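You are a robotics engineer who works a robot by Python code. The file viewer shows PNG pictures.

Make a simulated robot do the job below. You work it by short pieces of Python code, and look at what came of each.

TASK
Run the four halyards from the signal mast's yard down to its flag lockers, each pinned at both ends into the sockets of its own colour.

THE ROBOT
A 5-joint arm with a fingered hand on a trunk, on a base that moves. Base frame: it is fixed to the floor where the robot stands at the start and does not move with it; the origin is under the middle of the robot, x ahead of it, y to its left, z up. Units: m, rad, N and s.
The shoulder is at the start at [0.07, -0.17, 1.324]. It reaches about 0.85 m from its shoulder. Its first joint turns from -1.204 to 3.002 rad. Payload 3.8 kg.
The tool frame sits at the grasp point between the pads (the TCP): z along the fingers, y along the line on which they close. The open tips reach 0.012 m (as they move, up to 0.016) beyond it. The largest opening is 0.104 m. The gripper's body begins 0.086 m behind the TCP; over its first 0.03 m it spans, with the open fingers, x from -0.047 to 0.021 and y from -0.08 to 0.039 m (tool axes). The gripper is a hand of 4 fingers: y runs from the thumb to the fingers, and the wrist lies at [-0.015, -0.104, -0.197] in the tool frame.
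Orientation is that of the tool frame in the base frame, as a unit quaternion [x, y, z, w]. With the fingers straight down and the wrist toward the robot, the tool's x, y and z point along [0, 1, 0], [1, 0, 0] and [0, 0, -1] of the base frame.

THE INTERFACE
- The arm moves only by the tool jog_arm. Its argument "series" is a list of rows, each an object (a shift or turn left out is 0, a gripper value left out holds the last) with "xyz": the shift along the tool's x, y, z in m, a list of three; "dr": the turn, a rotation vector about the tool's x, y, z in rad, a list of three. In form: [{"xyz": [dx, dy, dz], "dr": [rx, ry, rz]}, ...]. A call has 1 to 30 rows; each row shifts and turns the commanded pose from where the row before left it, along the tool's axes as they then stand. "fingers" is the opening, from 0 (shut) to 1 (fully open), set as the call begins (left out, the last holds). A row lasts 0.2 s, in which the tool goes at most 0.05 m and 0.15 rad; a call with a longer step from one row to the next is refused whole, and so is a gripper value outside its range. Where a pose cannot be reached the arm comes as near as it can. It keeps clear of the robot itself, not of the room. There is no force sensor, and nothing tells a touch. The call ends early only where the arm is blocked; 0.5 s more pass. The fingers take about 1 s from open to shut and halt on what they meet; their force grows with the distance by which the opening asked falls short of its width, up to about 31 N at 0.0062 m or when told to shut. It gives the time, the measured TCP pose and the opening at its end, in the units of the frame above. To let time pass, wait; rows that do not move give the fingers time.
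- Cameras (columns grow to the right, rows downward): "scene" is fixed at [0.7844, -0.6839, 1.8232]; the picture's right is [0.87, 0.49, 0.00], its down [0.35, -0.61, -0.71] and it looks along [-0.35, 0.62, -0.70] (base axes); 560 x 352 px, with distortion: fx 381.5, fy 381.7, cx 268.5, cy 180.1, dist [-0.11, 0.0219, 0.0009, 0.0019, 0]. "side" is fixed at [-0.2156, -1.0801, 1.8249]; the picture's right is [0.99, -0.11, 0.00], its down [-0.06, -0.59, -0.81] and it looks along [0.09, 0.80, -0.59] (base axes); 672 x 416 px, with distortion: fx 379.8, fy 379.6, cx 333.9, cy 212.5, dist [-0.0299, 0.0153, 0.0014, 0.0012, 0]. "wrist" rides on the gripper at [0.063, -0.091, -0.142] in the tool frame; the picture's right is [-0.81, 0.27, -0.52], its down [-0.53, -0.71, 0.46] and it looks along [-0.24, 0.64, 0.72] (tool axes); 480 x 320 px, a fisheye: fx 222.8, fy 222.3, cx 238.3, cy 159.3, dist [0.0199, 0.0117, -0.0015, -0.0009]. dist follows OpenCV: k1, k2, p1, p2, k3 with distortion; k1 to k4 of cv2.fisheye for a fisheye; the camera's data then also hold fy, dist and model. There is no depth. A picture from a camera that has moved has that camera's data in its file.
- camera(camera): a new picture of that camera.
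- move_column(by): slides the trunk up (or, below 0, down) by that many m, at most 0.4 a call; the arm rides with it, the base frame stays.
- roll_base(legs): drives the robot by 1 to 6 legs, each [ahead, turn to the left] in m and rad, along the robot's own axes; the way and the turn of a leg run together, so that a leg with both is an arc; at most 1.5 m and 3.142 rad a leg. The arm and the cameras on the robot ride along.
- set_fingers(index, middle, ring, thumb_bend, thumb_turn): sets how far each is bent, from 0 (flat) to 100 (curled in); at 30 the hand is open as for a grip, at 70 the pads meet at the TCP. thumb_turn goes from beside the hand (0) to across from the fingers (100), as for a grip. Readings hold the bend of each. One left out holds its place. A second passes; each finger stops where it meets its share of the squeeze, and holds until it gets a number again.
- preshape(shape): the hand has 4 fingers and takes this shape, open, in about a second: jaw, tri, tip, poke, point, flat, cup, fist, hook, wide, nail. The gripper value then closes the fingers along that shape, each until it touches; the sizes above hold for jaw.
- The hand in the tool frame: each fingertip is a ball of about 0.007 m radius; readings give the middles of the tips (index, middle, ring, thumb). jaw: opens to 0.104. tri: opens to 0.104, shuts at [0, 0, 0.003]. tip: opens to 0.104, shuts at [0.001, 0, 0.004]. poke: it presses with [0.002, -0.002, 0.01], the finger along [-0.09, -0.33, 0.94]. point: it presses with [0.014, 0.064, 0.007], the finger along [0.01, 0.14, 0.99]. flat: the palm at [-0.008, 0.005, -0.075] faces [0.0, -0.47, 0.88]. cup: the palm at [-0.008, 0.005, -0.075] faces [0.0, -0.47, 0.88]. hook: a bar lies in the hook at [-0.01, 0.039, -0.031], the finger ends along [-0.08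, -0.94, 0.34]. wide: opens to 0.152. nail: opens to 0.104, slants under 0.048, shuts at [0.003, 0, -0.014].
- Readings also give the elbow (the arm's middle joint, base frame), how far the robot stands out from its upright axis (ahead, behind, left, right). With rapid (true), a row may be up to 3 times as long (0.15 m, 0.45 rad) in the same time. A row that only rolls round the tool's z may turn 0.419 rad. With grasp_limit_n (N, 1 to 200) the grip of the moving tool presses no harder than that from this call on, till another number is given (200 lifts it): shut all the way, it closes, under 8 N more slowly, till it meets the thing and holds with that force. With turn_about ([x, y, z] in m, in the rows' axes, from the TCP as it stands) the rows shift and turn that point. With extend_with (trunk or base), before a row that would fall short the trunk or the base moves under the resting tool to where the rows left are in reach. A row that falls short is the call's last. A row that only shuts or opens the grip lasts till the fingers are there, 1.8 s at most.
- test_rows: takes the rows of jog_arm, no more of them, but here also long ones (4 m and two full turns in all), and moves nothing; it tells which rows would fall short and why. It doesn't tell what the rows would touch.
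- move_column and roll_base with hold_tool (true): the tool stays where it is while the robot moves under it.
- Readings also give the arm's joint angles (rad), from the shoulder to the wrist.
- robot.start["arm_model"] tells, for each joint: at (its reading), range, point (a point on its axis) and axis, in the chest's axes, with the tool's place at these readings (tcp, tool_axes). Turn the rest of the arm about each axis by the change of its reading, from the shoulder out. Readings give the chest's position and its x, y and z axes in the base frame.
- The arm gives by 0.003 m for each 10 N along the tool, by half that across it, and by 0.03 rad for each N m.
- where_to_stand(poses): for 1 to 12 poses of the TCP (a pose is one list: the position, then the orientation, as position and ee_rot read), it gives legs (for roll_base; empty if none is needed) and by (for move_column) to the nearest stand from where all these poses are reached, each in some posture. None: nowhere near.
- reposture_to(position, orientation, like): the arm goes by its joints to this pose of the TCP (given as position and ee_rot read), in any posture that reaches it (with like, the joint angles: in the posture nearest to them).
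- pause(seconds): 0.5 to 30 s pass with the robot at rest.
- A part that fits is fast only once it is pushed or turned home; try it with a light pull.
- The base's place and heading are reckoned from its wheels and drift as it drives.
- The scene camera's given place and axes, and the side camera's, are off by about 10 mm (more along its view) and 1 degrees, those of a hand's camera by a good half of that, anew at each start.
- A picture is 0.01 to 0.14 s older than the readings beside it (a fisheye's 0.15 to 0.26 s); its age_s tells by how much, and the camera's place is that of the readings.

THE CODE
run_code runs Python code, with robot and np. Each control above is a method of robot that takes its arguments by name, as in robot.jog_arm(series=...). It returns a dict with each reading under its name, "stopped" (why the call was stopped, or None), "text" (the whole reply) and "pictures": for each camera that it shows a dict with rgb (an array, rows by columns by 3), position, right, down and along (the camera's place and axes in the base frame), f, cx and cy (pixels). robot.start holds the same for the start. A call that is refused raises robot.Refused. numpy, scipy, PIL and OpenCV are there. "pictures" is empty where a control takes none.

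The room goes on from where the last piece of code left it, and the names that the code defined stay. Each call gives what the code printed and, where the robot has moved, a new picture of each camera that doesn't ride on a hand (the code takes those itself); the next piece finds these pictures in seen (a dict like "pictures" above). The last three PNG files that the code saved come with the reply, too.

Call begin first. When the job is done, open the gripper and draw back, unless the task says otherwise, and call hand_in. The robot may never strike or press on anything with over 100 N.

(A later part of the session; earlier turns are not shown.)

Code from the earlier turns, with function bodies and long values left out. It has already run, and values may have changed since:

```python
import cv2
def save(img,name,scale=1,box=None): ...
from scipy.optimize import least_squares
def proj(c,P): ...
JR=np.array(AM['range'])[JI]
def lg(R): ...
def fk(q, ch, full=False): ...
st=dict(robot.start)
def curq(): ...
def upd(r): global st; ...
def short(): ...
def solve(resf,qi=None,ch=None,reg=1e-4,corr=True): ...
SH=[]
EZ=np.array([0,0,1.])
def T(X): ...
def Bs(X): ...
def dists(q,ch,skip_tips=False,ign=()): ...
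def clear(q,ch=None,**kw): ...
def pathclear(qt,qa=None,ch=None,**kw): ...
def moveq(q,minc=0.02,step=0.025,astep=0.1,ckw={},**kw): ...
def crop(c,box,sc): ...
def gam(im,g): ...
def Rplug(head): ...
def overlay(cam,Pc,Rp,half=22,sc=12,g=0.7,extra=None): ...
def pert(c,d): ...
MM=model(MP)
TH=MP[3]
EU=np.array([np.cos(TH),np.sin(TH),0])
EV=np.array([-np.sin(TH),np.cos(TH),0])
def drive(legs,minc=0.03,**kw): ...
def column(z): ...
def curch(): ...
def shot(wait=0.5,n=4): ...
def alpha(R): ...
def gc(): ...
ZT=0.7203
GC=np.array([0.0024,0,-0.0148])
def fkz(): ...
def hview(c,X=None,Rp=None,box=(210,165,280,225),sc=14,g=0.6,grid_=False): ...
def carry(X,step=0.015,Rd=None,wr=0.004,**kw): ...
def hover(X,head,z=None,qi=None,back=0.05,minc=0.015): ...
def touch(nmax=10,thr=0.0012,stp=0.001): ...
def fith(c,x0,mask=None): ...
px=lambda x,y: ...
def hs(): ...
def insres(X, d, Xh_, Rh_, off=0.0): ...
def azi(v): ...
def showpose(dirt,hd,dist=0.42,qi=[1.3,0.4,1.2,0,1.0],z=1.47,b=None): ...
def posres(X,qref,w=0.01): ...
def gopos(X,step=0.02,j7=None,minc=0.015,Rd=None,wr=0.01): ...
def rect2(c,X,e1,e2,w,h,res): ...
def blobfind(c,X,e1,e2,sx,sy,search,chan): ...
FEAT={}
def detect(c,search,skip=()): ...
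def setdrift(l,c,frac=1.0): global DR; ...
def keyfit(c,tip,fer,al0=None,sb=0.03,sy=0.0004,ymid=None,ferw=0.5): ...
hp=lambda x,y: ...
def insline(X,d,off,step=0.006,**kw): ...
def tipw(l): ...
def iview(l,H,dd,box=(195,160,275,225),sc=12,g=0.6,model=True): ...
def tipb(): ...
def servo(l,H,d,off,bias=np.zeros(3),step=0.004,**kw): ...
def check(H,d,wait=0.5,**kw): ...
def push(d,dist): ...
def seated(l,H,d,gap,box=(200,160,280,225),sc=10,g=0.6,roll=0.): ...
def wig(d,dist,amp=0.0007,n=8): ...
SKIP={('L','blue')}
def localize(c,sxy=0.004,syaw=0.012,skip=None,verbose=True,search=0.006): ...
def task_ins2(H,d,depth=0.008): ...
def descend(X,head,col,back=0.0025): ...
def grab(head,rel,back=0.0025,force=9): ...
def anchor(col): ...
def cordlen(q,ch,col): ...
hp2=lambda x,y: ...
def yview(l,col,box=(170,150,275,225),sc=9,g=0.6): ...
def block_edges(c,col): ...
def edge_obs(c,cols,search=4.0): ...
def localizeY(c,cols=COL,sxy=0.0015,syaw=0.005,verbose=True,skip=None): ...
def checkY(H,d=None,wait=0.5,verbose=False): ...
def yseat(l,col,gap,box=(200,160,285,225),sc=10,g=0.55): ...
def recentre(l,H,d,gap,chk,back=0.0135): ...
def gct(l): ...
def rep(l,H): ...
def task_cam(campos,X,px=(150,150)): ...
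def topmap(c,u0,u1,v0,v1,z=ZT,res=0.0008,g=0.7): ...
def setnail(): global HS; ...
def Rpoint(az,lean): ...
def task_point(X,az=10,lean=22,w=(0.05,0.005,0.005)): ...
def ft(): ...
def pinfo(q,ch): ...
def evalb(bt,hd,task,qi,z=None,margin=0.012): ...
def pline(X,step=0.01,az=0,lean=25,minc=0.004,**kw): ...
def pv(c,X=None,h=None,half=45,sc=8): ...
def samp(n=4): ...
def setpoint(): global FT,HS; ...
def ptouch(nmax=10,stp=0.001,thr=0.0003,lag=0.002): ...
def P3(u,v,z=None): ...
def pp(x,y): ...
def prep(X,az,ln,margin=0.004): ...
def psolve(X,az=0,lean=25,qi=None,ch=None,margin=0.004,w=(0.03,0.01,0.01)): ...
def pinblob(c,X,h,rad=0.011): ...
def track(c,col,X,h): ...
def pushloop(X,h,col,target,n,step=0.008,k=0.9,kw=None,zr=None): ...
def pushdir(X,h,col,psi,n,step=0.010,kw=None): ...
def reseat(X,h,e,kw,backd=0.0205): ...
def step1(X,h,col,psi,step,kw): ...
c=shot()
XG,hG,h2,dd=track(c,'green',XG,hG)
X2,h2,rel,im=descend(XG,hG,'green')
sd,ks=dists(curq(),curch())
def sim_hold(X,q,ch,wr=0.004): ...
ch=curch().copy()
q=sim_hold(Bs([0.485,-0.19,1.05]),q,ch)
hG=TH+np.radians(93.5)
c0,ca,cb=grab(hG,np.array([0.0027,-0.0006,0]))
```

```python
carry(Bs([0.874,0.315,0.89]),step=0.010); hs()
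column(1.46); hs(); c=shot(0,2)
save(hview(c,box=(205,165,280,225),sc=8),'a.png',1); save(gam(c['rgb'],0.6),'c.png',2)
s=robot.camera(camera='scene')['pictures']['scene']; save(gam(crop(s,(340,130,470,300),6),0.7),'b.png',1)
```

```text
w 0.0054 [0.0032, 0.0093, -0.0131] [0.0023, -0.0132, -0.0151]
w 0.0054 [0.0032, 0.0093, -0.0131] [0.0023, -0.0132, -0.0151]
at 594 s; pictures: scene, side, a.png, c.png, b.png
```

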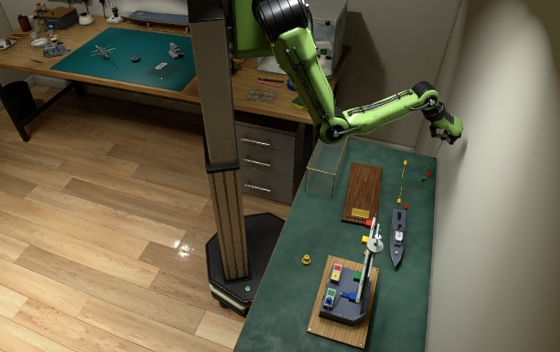

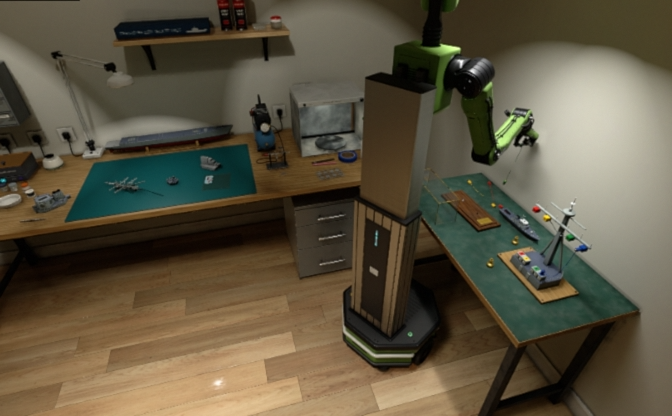

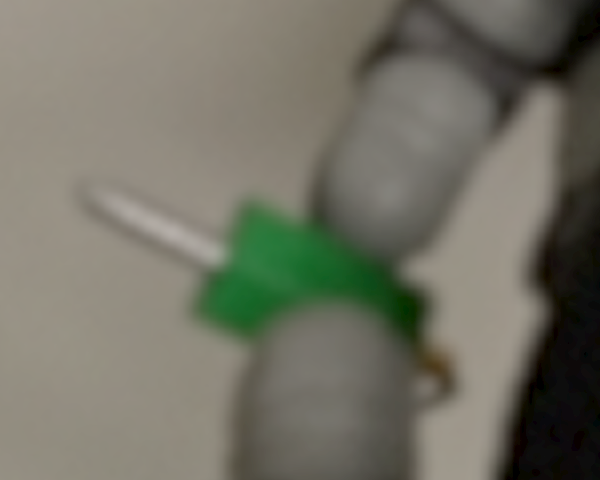

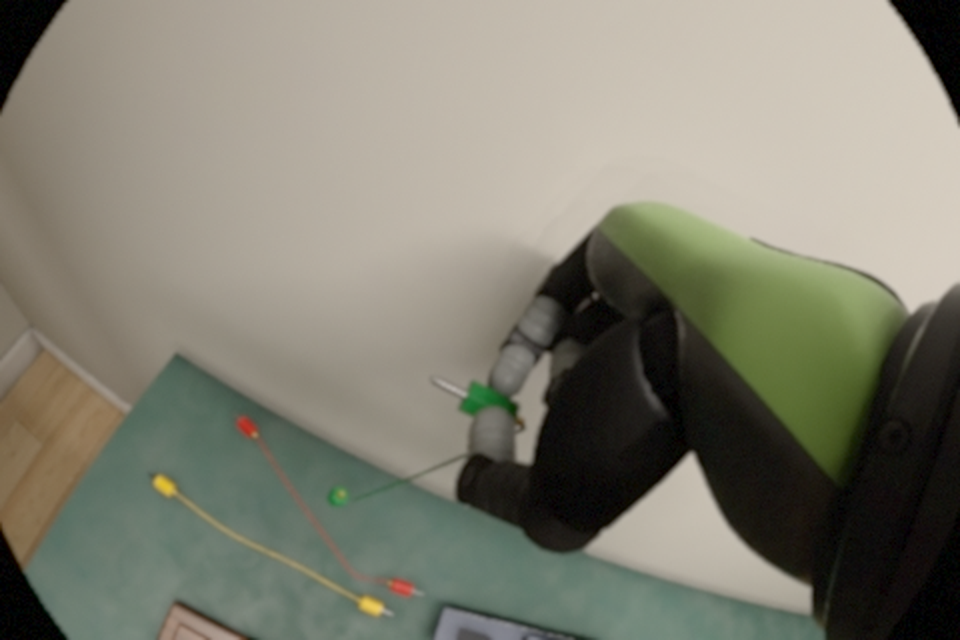

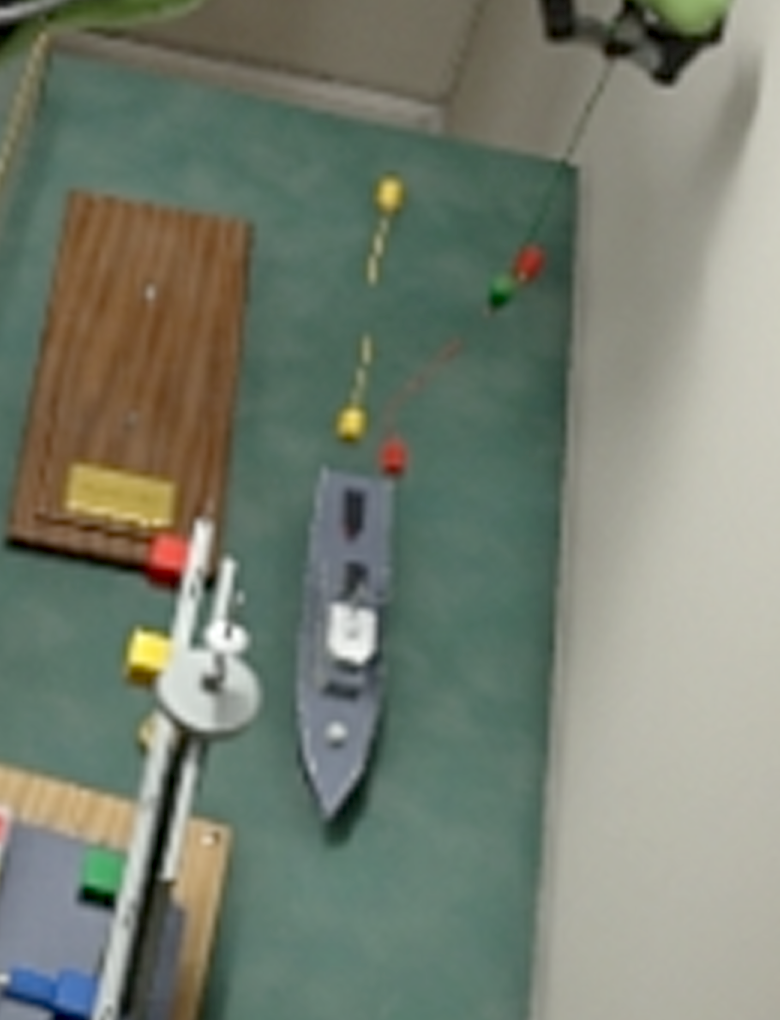

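```python
drive([[-0.28,0]],minc=0.02); hs()
carry(Bs([0.54,0.07,1.045]),step=0.02)
drive([[0,float(0.12-curch()[3])]]); hs(); print(T(gc()))
carry(Bs([0.48,-0.185,0.99]),step=0.015); print(T(gc())); hs()
c=shot(0,2); save(gam(c['rgb'],0.6),'c.png',2); save(hview(c,box=(205,165,280,225),sc=8),'a.png',1)
```

```text
legs [[-0.28, 0.0]] (np.float64(0.0299), 3, 'wall') [-0.0022  0.0472  1.4635  0.703 ]
t 598.4 p [0.5963 0.2769 1.0347] q [ 0.332  0.133  1.592 -1.246  0.562] ch [-0.0051  0.0486  1.4624  0.7046] w 0.0054 stop None
w 0.0054 [0.0032, 0.0093, -0.0131] [0.0023, -0.0132, -0.0151]
  line off [ 0.0034  0.0027 -0.0018]
legs [[0.0, -0.585]] (np.float64(0.1373), 3, 'top') [-0.0075  0.0448  1.4618  0.12  ]
t 602.6 p [ 0.4928 -0.1502  1.0304] q [-0.073  0.297  2.051 -1.304  0.719] ch [-0.0078  0.0447  1.4618  0.1231] w 0.006 stop None
w 0.006 [0.0042, 0.0093, -0.013] [0.0023, -0.0132, -0.0151]
[ 0.4603 -0.2292  1.0454]
[ 0.4787 -0.184   0.9913]
w 0.0061 [0.0033, 0.0099, -0.0141] [0.0023, -0.0132, -0.0151]
at 605 s; pictures: scene, side, c.png, a.png
```

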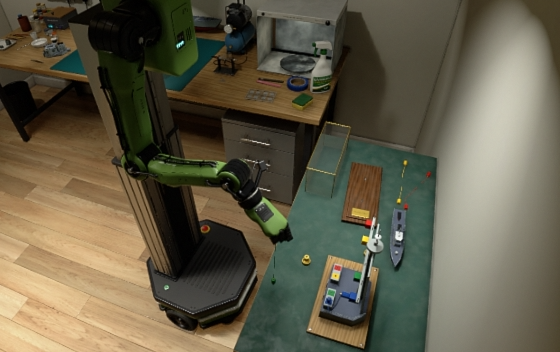

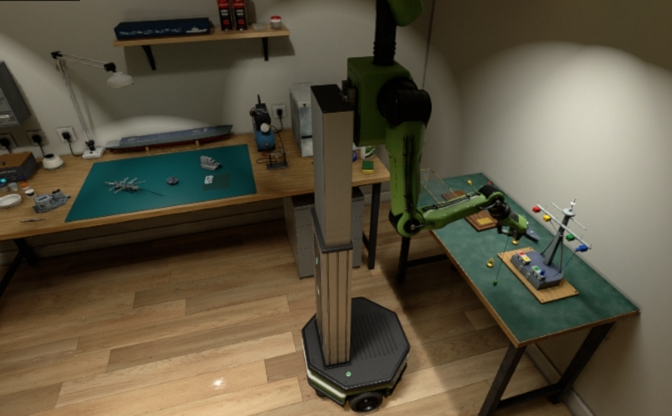

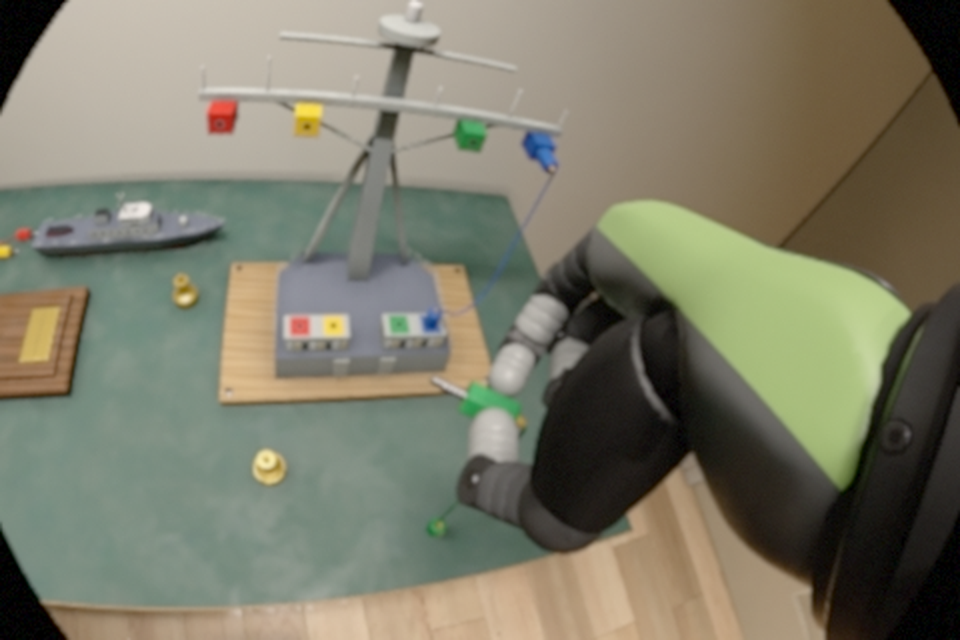

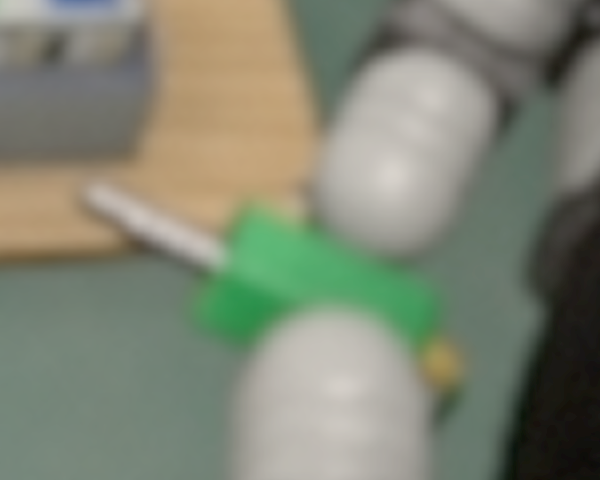

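```python
l=localize(c,0.01,0.02,search=0.015); setdrift(l,c); print(T(gc()))
carry(Bs([0.483,-0.185,0.972]),step=0.008)
carry(Bs([0.497,-0.228,0.945]),step=0.007)
carry(Bs([0.505,-0.245,0.915]),step=0.01); hs()
c=shot(0.5,3); save(gam(c['rgb'],0.6),'c.png',2); save(topmap(c,0.40,0.66,-0.35,-0.03,res=0.0005),'b.png',1)
l=localize(c,0.003,0.008)
```

```text
loc [ 0.0023 -0.003  -0.0134  0.004  -0.0005  0.0005] sd [0.002  0.0021 0.001 ] Lr:0.3 Ly:0.3 Lg:1.0 S0:0.9 S3:0.5
DR [ 0.0045  0.0081 -0.0238]
[ 0.4822 -0.1856  0.9913]
w 0.0062 [0.0042, 0.0087, -0.0132] [0.0023, -0.0132, -0.0151]
loc [-0.002   0.0004 -0.0032 -0.0075  0.0024  0.0003] sd [0.0012 0.0014 0.0007] Yr:2.0 Ly:0.2 Yy:0.4 S3:0.6
at 612 s; pictures: scene, side, c.png, b.png
```

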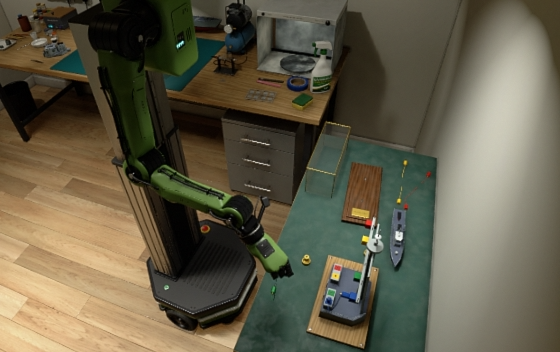

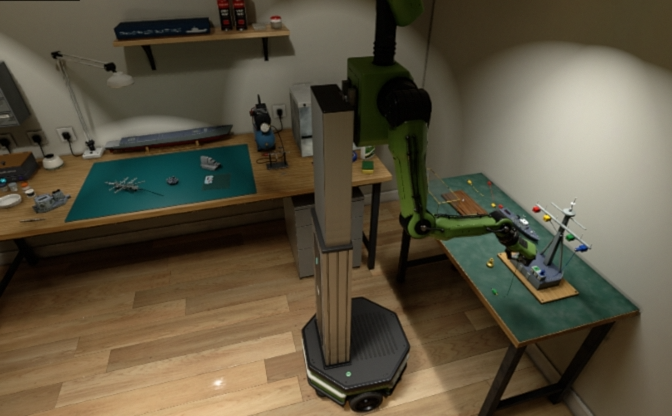

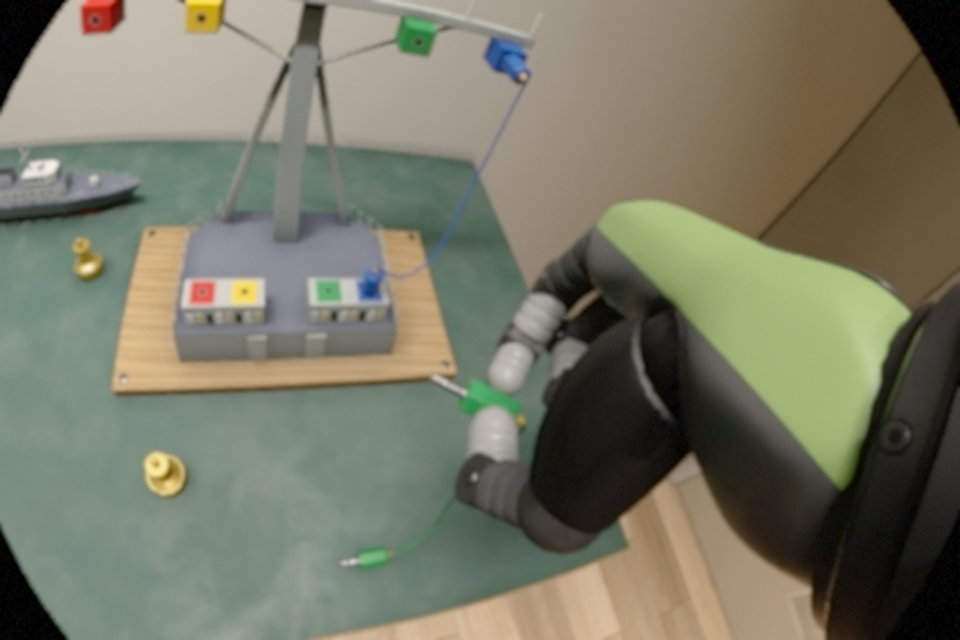

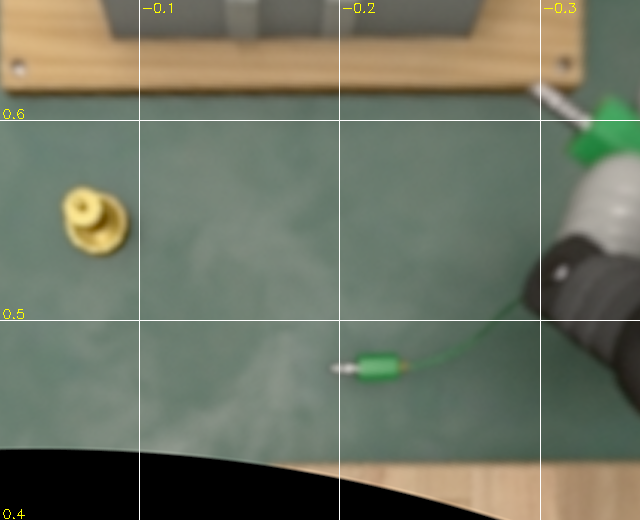

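```python
def showloc(l,sc=3,box=None):
    im=np.ascontiguousarray(cv2.resize(gam(l['rgb'],0.7),None,fx=sc,fy=sc,interpolation=cv2.INTER_CUBIC))
    for k,F in FEAT.items():
        if (F[0]-l['position'])@l['along']<0.01: continue
        uv=proj(l,F[0])[0]; cv2.circle(im,(int((uv[0]+.5)*sc),int((uv[1]+.5)*sc)),5,(255,0,255),1)
    return im
print({k:T(v[0]).round(4) for k,v in FEAT.items()})
save(showloc(c,4)[:900,:1200],'a.png',1)
```

```text
{('L', 'red'): array([ 0.6375, -0.1289,  0.7931]), ('Y', 'red'): array([ 0.6851, -0.0689,  0.9603]), ('L', 'yellow'): array([ 0.6375, -0.1588,  0.7931]), ('Y', 'yellow'): array([ 0.6851, -0.1288,  0.9603]), ('L', 'green'): array([ 0.6375, -0.2185,  0.7931]), ('Y', 'green'): array([ 0.6851, -0.2485,  0.9603]), ('L', 'blue'): array([ 0.6375, -0.2483,  0.7931]), ('Y', 'blue'): array([ 0.6851, -0.3083,  0.9603]), ('S', 0): array([ 0.6056, -0.0585,  0.7332]), ('S', 1): array([ 0.6056, -0.3188,  0.7332]), ('S', 2): array([ 0.7574, -0.0585,  0.7332]), ('S', 3): array([ 0.7574, -0.3188,  0.7332]), ('F', 0): array([ 0.6256, -0.1333,  0.7787]), ('F', 1): array([ 0.6254, -0.1543,  0.7788]), ('F', 2): array([ 0.6253, -0.223 ,  0.779 ]), ('F', 3): array([ 0.6252, -0.2439,  0.7792])}
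at 612 s; pictures: a.png
```

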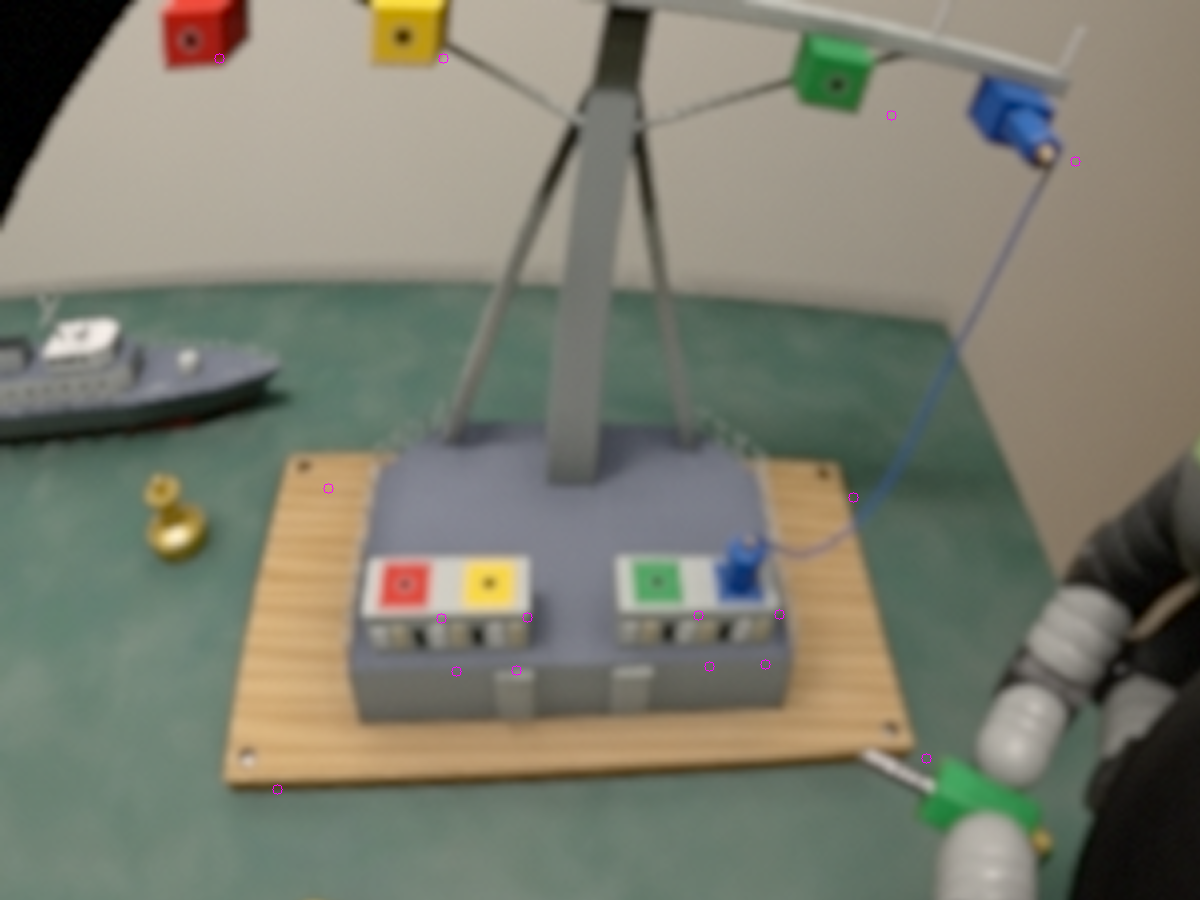

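```python
def seedloc(c,pts,sc=4):
    sg=np.array([0.003,0.003,0.05,0.05,0.05,0.001])
    def f(x):
        cp=pert(c,x); return np.r_[np.concatenate([(proj(cp,FEAT[k][0])[0]-(np.array(p)/sc-0.5))/0.5 for k,p in pts.items()]),x/sg]
    s=least_squares(f,np.zeros(6),x_scale=sg); print('seed',s.x,np.abs(s.fun[:-6]).max()*0.5); cp=pert(c,s.x); cp['x']=s.x; return cp
pts={('Y','red'):(191,40),('Y','yellow'):(403,37),('Y','green'):(837,84),('L','red'):(405,584),('L','yellow'):(489,582),('L','green'):(657,581),('S',0):(247,756),('S',1):(890,727),('S',2):(304,466),('S',3):(824,472)}
l=seedloc(c,pts); setdrift(l,c); SKIP|={('Y','blue')}
c=shot(0,3); l=localize(c,0.003,0.008); print(T(gc()),T(np.r_[curch()[:2],0]),curch())
XB,hB,h2,dd=track(c,'green',Bs([0.462,-0.23,ZT+0.006]),TH+np.pi/2); print('B',T(XB),np.degrees([hB-TH,h2-TH]),dd)
save(hview(c,box=(205,165,280,225)),'a.png',1)
```

```text
seed [-0.0006  0.0014 -0.0064 -0.0119 -0.0144 -0.0006] 0.4291280496601928
DR [-0.0069 -0.0034 -0.0303]
loc [-0.0009 -0.0006  0.0009  0.     -0.0001 -0.001 ] sd [0.0006 0.0008 0.0005] Lr:0.2 Yr:0.1 Ly:0.1 Yy:0.0 Lg:0.1 Yg:0.2 S0:0.3 S1:0.1 S2:0.4 S3:0.3 F0:0.1 F1:0.3 F2:0.2 F3:0.0
[ 0.4892 -0.2564  0.9148] [-0.0063  0.041   0.    ] [-0.013   0.0394  1.4618  0.1034]
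B [ 0.4611 -0.2311  0.7263] [91.4402 91.0863] 0.01640525519138124
at 613 s; pictures: a.png
```

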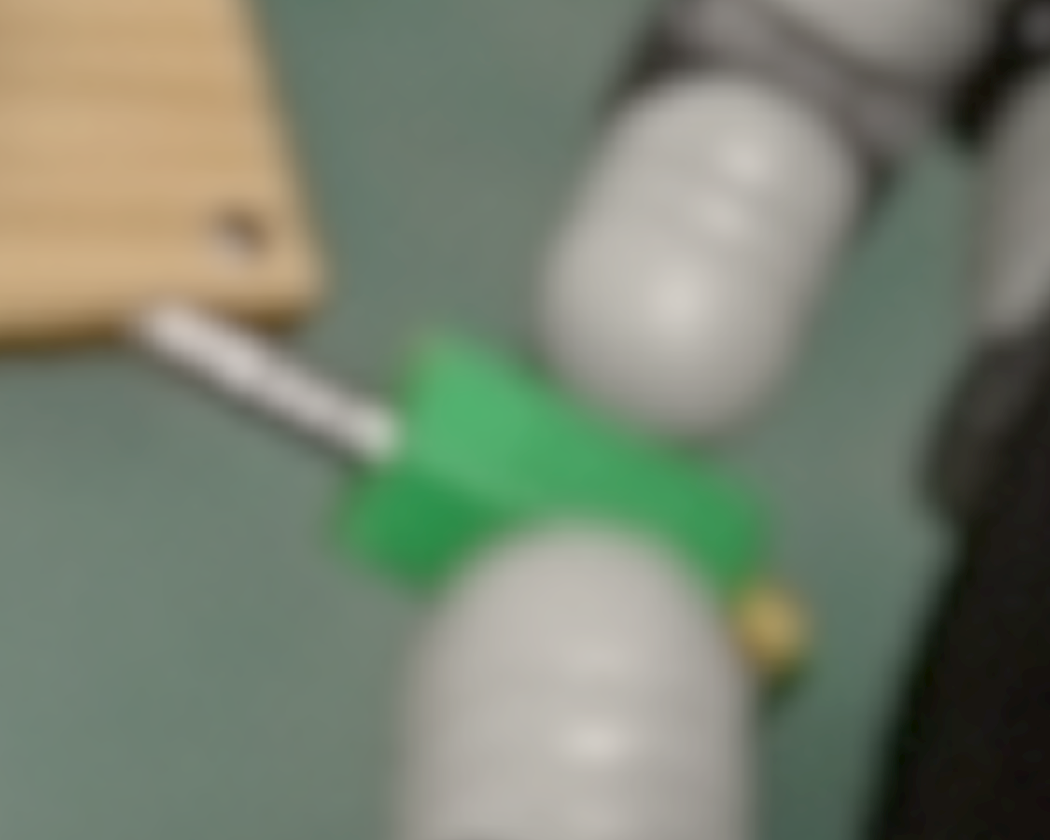

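```python
Xh,Rh=keyfit(c,hp2(152,321),hp2(770,628),ymid=-0.0016)
H=MM['L','green']; d=-EZ
def planins(H,d,qi,zs,offs=(0.025,-0.008,-0.0125)):
    for z in zs:
        ch=curch().copy(); ch[2]=z
        for off in offs:
            q,res=solve(insres(H,d,Xh,Rh,off),qi=qi,ch=ch); p,R=fk(q,ch); sd,ks=dists(q,ch)
            print(z,off,q.round(2),np.abs(res).max().round(4),'yaz',azi(R[:,1]).round(0),[(i,ks[sd[i].argmin()],round(sd[i].min(),3)) for i in range(len(sd)) if sd[i].min()<0.012])
planins(H,d,[0.2,0.08,1.44,-0.25,-1.38],(1.18,1.22,1.26))
save(hview(c,Xh,Rh,box=(205,165,280,225)),'a.png',1)
```

```text
centre [ 0.0054 -0.0019 -0.0097] rel [ 0.003  -0.0004  0.0039] al,be [11.7084  1.9836] tip [ 0.0279 -0.0011 -0.005 ] res [ 1.2  0.6 -1.7 -1.9  1.   1.2  0. ]
1.18 0.025 [ 0.22  0.05  1.61 -0.45 -1.43] 0.0 yaz 48.0 []
1.18 -0.008 [ 0.21  0.04  1.51 -0.33 -1.43] 0.0 yaz 48.0 [(0, 'lockers', np.float64(0.011)), (1, 'p_lblue', np.float64(0.011)), (2, 'lockers', np.float64(0.009)), (3, 'lockers', np.float64(0.007)), (4, 'p_lblue', np.float64(0.01)), (5, 'lockers', np.float64(0.009))]
1.18 -0.0125 [ 0.21  0.04  1.49 -0.32 -1.43] 0.0 yaz 48.0 [(0, 'lockers', np.float64(0.006)), (1, 'lockers', np.float64(0.007)), (2, 'lockers', np.float64(0.004)), (3, 'lockers', np.float64(0.003)), (4, 'p_lblue', np.float64(0.01)), (5, 'lockers', np.float64(0.005))]
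1.22 0.025 [ 0.21  0.04  1.49 -0.31 -1.43] 0.0 yaz 48.0 []
1.22 -0.008 [ 0.22  0.04  1.37 -0.19 -1.44] 0.0 yaz 48.0 [(0, 'lockers', np.float64(0.011)), (1, 'p_lblue', np.float64(0.011)), (2, 'lockers', np.float64(0.009)), (3, 'lockers', np.float64(0.007)), (4, 'p_lblue', np.float64(0.01)), (5, 'lockers', np.float64(0.009))]
1.22 -0.0125 [ 0.22  0.04  1.35 -0.18 -1.44] 0.0 yaz 48.0 [(0, 'lockers', np.float64(0.006)), (1, 'lockers', np.float64(0.007)), (2, 'lockers', np.float64(0.004)), (3, 'lockers', np.float64(0.003)), (4, 'p_lblue', np.float64(0.01)), (5, 'lockers', np.float64(0.005))]
1.26 0.025 [ 0.22  0.04  1.34 -0.17 -1.44] 0.0 yaz 48.0 []
1.26 -0.008 [ 0.24  0.04  1.19 -0.04 -1.44] 0.0 yaz 48.0 [(0, 'lockers', np.float64(0.011)), (1, 'p_lblue', np.float64(0.011)), (2, 'lockers', np.float64(0.009)), (3, 'lockers', np.float64(0.007)), (4, 'p_lblue', np.float64(0.01)), (5, 'lockers', np.float64(0.009))]
1.26 -0.0125 [ 0.24  0.04  1.17 -0.02 -1.44] 0.0 yaz 48.0 [(0, 'lockers', np.float64(0.006)), (1, 'lockers', np.float64(0.007)), (2, 'lockers', np.float64(0.004)), (3, 'lockers', np.float64(0.003)), (4, 'p_lblue', np.float64(0.01)), (5, 'lockers', np.float64(0.005))]
at 613 s; pictures: a.png
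```

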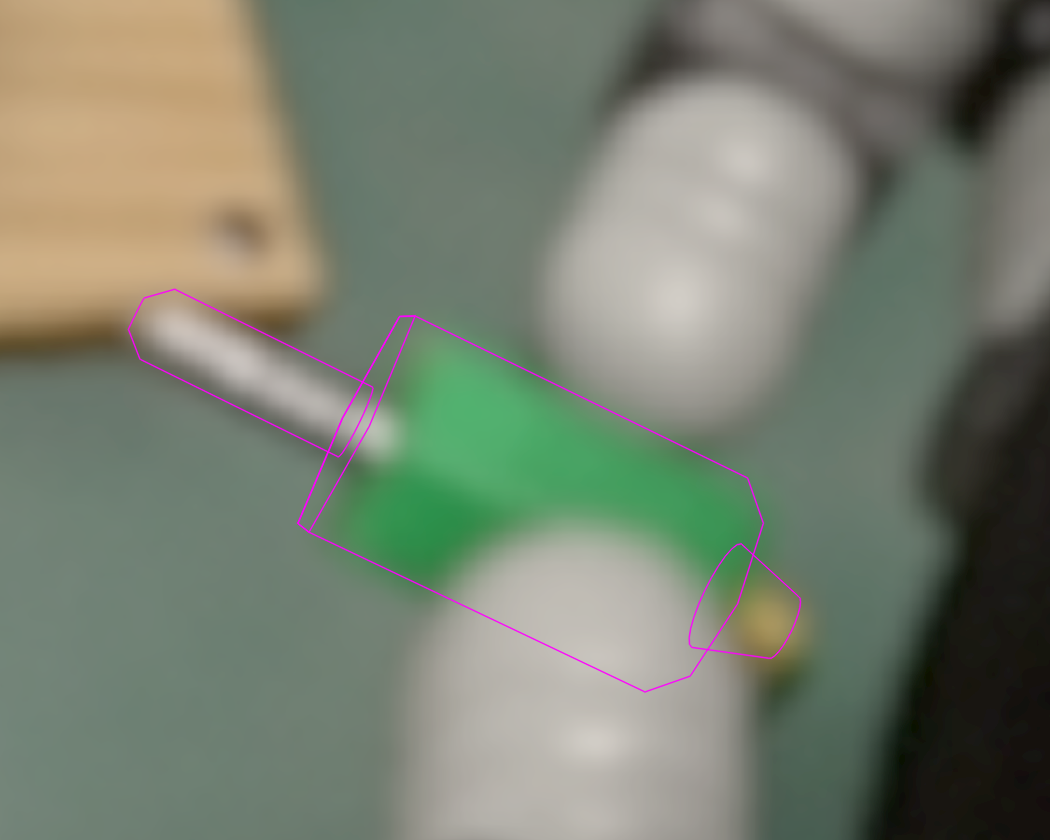

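```python
carry(Bs([0.52,-0.235,0.89]),step=0.015)
upd(robot.move_column(by=float(1.22-curch()[2]),hold_tool=True)); short(); print(T(gc())); hs()
q,res=solve(insres(H-0.055*EU+0.01*EV,d,Xh,Rh,0.04),qi=[0.21,0.04,1.49,-0.31,-1.43]); print(q,pathclear(q))
Bback=XB-0.0145*Rplug(hB)[:,0]
for s_ in np.linspace(0,1,7):
    p,R=fk(curq()+(q-curq())*s_,curch()); g=p+R@(Xh-0.0145*Rh[:,0]); print(T(g),round(np.linalg.norm(g-Bback),3))
```

```text
t 615.1 p [ 0.5532 -0.1441  0.8751] q [ 0.11   0.176  1.468 -0.897  0.611] ch [-0.0125  0.0394  1.4168  0.1034] w 0.0062 stop None
[ 0.521  -0.234   0.8901]
w 0.0062 [0.0042, 0.0087, -0.0132] [0.0023, -0.0132, -0.0151]
[ 0.2234  0.0224  0.7885  0.3756 -1.4528] (np.float64(0.0541), 2, 'p_lblue')
[ 0.5128 -0.2422  0.8849] 0.167
[ 0.5308 -0.2403  0.8696] 0.159
[ 0.5474 -0.2382  0.8586] 0.158
[ 0.5621 -0.2349  0.8528] 0.162
[ 0.5736 -0.2294  0.8529] 0.17
[ 0.5806 -0.2209  0.8589] 0.18
[ 0.5819 -0.2091  0.8701] 0.191
at 615 s; pictures: scene, side
```

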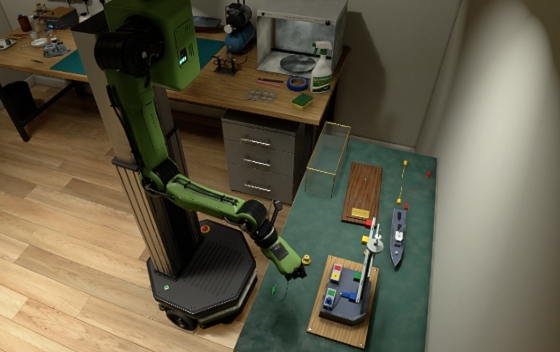

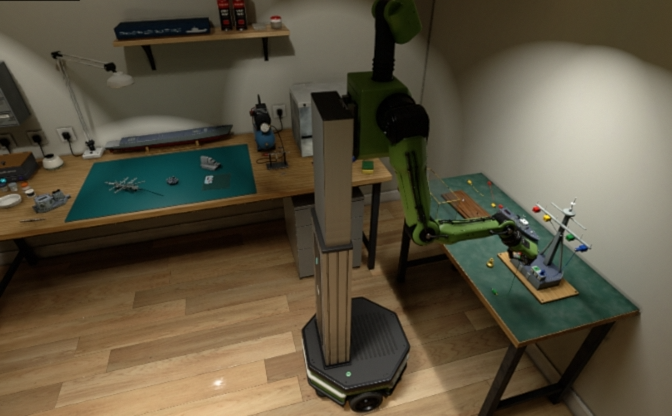

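```python
print(st['text'][:300])
column(1.32); carry(Bs([0.53,-0.235,0.89]),step=0.025); column(1.23); print(T(gc()))
q,res=solve(insres(H-0.05*EU+0.01*EV,d,Xh,Rh,0.035),qi=[0.21,0.04,1.49,-0.31,-1.43]); print(q,pathclear(q))
for s_ in np.linspace(0,1,7):
    p,R=fk(curq()+(q-curq())*s_,curch()); g=p+R@(Xh-0.0145*Rh[:,0]); print(T(g),round(np.linalg.norm(g-Bback),3))
if pathclear(q)[0]>0.015:
    moveq(q,minc=0.015,astep=0.13); insline(H,d,0.02,0.012); hs()
    c=shot(); l=localize(c,0.003,0.008); t_,d_=tipw(l); print('tip-hole',(T(t_-H)*1000).round(1),T(d_))
    save(hview(c,box=(205,165,280,225)),'a.png',1); save(showloc(l,3),'c.png',1)
```

```text
clock: 615.1
position: [0.5641, -0.1237, 0.8751]
ee_rot: [0.818, 0.565, 0.096, -0.051]
width: 0.0062
shape: nail
bend: [75.0, 99.0, 100.0, 50.0, 100.0]
fingertips: [[0.0042, 0.0087, -0.0132], [-0.0089, -0.0024, -0.0554], [-0.0248, -0.0051, -0.0623], [0.0023, -0.0132, -0.0151]]
joint angles: [0.11, 0
[ 0.5303 -0.2345  0.7966]
[ 0.0565  0.0355  1.6931 -0.3628 -1.4389] (np.float64(0.0375), 2, 'lockers')
[ 0.5222 -0.2406  0.7935] 0.091
[ 0.5343 -0.2342  0.7948] 0.101
[ 0.5471 -0.2293  0.8001] 0.114
[ 0.5601 -0.225   0.81  ] 0.131
[ 0.572  -0.2202  0.8248] 0.15
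[ 0.5814 -0.2144  0.844 ] 0.171
[ 0.587  -0.2069  0.867 ] 0.192
w 0.0062 [0.0036, 0.0086, -0.0136] [0.0023, -0.0132, -0.0151]
loc [-0.001   0.0011 -0.0015  0.0013 -0.0004  0.0015] sd [0.0003 0.0004 0.0004] Yr:0.1 Yg:0.1 S1:0.5 F0:0.3 F1:0.2 F2:0.4 F3:1.2
tip-hole [ 2.1 -1.2 20.7] [-0.0005 -0.0073 -1.    ]
at 626 s; pictures: scene, side, a.png, c.png
```

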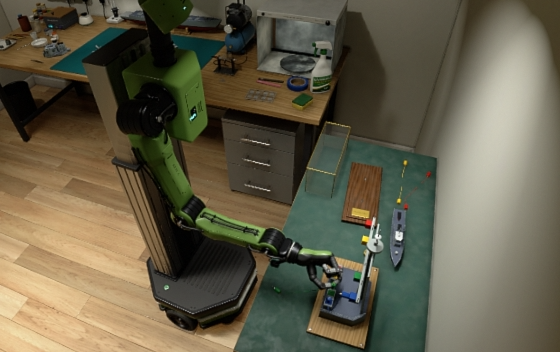

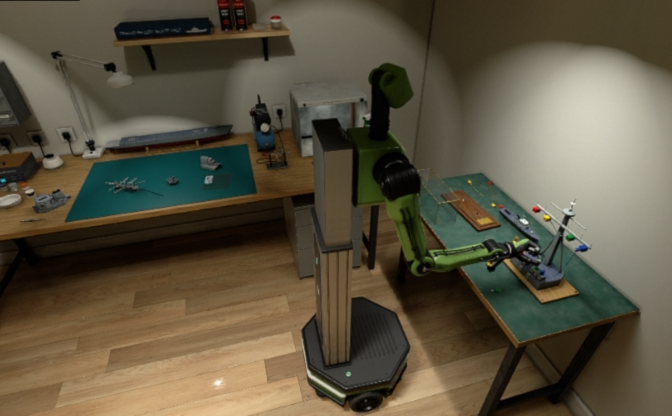

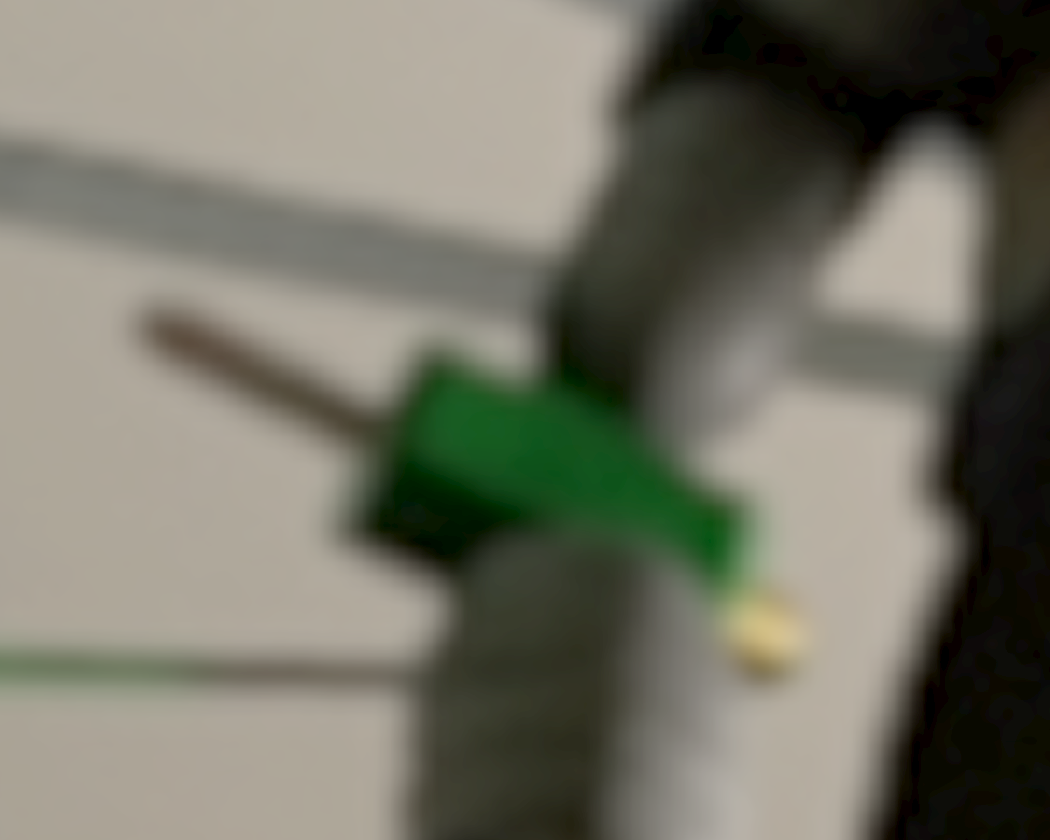

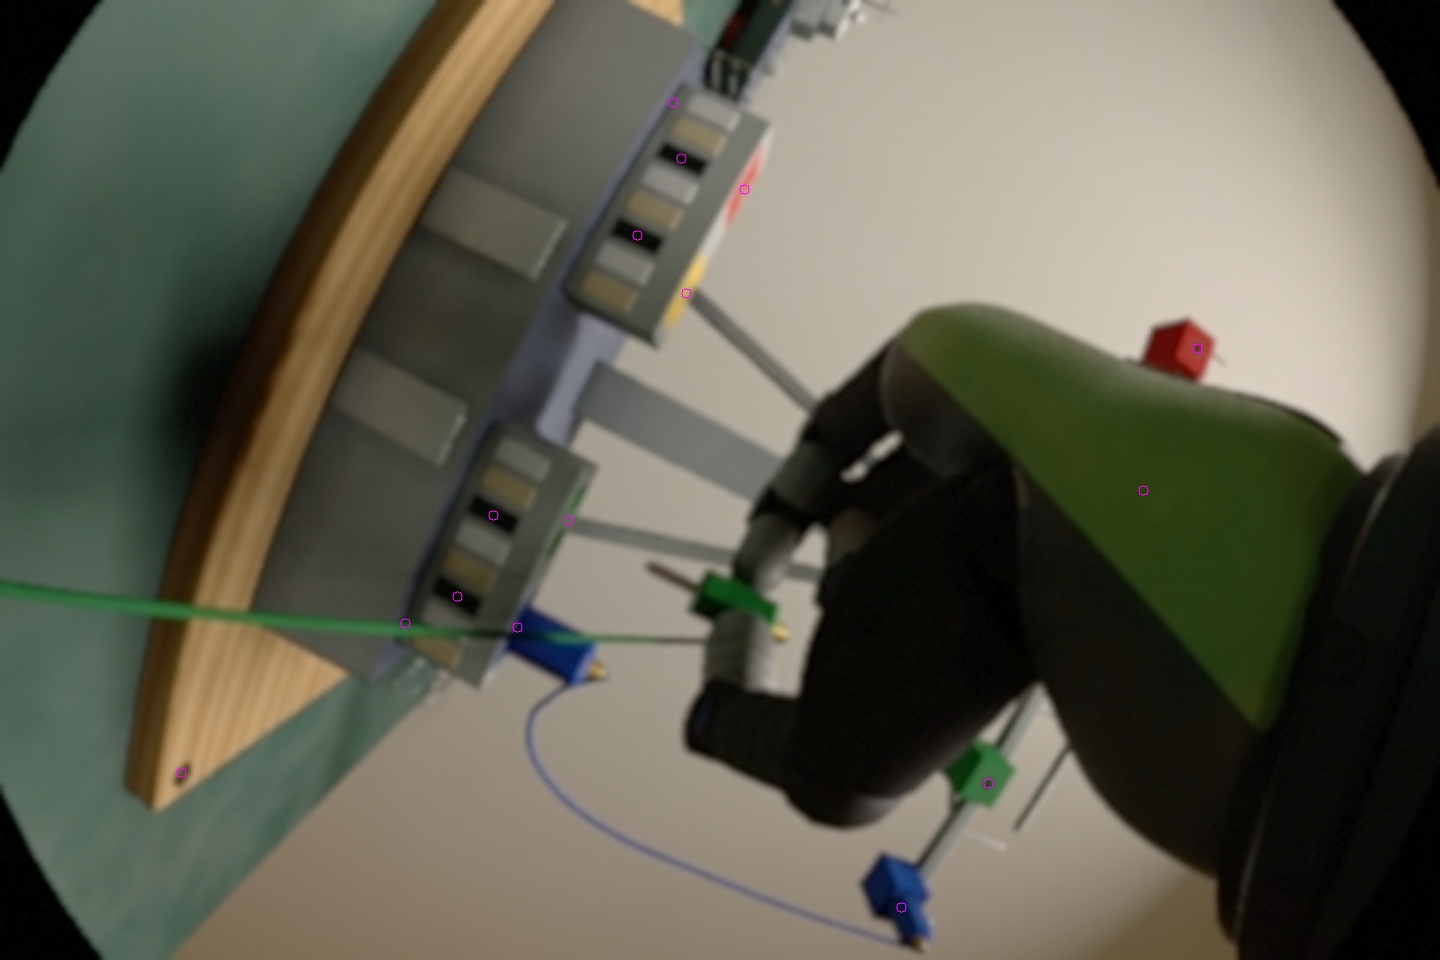

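```python
Xh,Rh=keyfit(c,hp2(158,326),hp2(765,634),ymid=-0.0017,sb=0.025)
l=localize(c,0.003,0.008)
servo(l,H,d,0.008); l=check(H,d)
servo(l,H,d,0.0025); l=check(H,d); localize(l if False else SH[-1],0.002,0.005)
save(iview(l,H,d),'a.png',1)
```

```text
centre [ 0.005  -0.002  -0.0092] rel [ 0.0029 -0.0003  0.0047] al,be [9.8532 1.4949] tip [ 0.0277 -0.0014 -0.0053] res [ 0.9  0.6 -1.3 -1.6  0.8  1.   0. ]
loc [-0.001   0.0011 -0.0015  0.0013 -0.0004  0.0015] sd [0.0003 0.0004 0.0004] Yr:0.1 Yg:0.1 S1:0.5 F0:0.3 F1:0.2 F2:0.4 F3:1.2
tip-hole mm [1.  0.1 7.8] dir [-0.003 -0.001 -1.   ] n 5 w 0.0062
tip-hole mm [-0.7 -0.6  2.1] dir [-0.001  0.001 -1.   ] n 5 w 0.0062
loc [ 0.0006 -0.0007  0.0005  0.0016  0.0002  0.0009] sd [0.0003 0.0007 0.0004] Yg:0.0 F0:0.0 F1:0.0 F2:0.3 F3:0.5
at 629 s; pictures: scene, side, a.png
```

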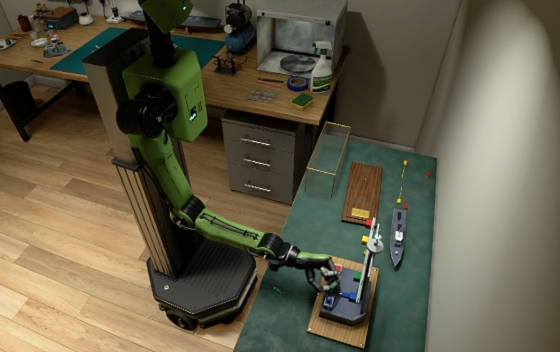

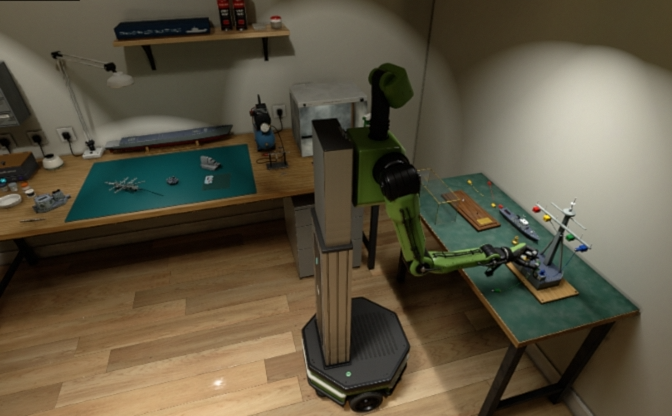

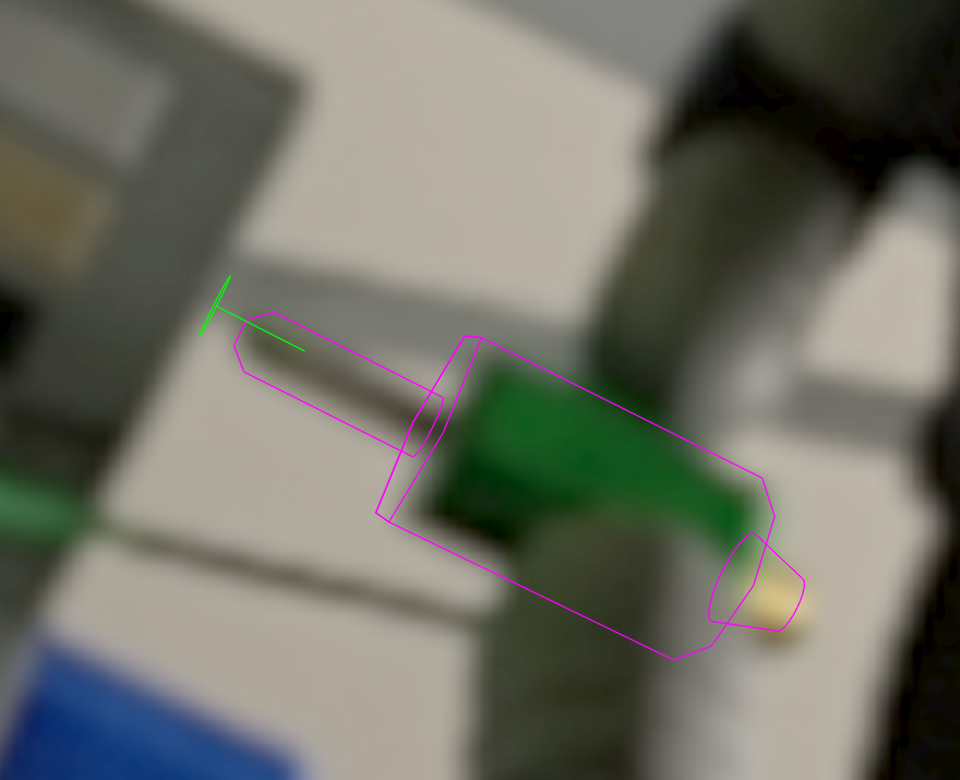

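```python
for i in range(3):
    servo(l,H,d,0.0018); l=check(H,d); e=T(tipw(l)[0]-H)
    if np.hypot(e[0],e[1])<0.0005: break
ims=[iview(l,H,d,sc=9)]
push(d,0.0055); l=check(H,d); hs(); ims.append(iview(l,H,d,sc=9))
save(np.hstack(ims),'a.png',1)
```

```text
tip-hole mm [-0.1  0.4  1.9] dir [-0.001  0.001 -1.   ] n 5 w 0.0062
tip-hole mm [ 0.4  0.2 -3.5] dir [-0.002  0.    -1.   ] n 5 w 0.0063
w 0.0063 [0.0036, 0.0088, -0.0134] [0.0023, -0.0132, -0.0151]
at 631 s; pictures: scene, side, a.png
```

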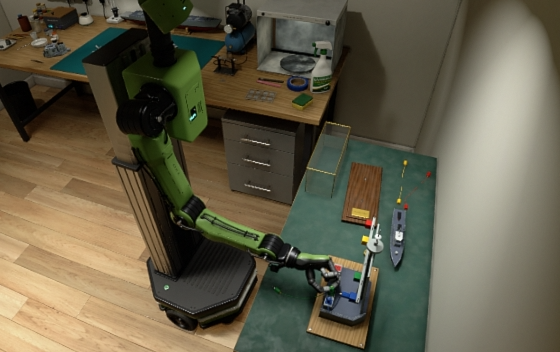

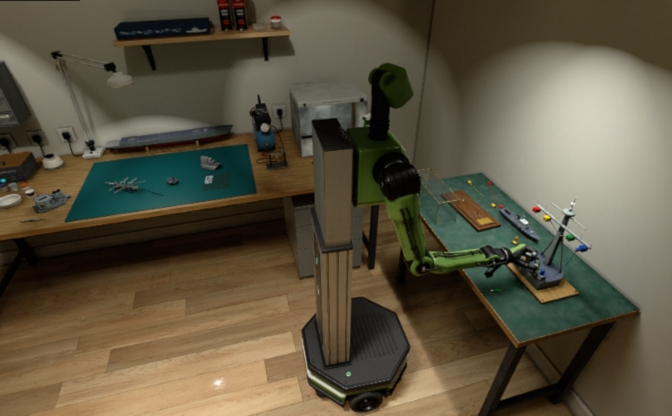

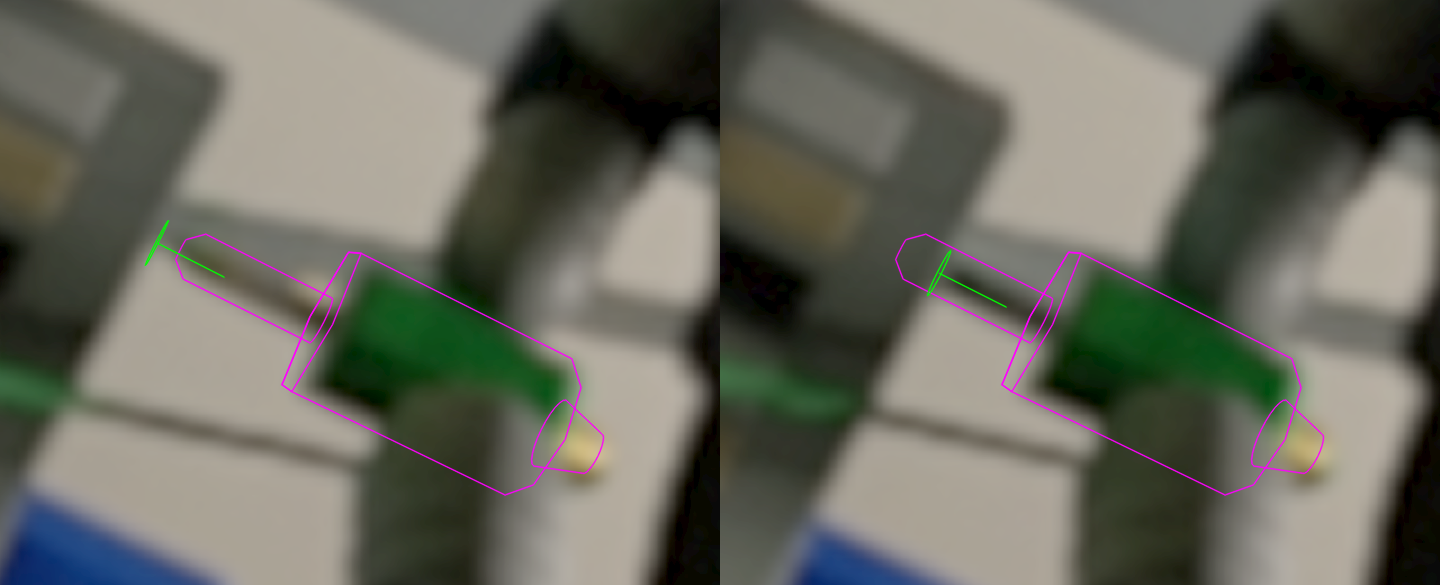

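```python
ims=[]
for dist in (0.004,0.003):
    push(d,dist); l=check(H,d); hs(); ims.append(iview(l,H,d,sc=9))
save(np.hstack(ims),'a.png',1)
```

```text
tip-hole mm [ 0.1  0.9 -7.3] dir [-0.001  0.002 -1.   ] n 5 w 0.0057
w 0.0057 [0.0045, 0.0089, -0.0131] [0.0024, -0.013, -0.0151]
tip-hole mm [ 0.2  0.8 -9.9] dir [-0.     0.001 -1.   ] n 5 w 0.0048
w 0.0048 [0.0031, 0.0093, -0.013] [0.0024, -0.013, -0.0151]
at 634 s; pictures: scene, side, a.png
```

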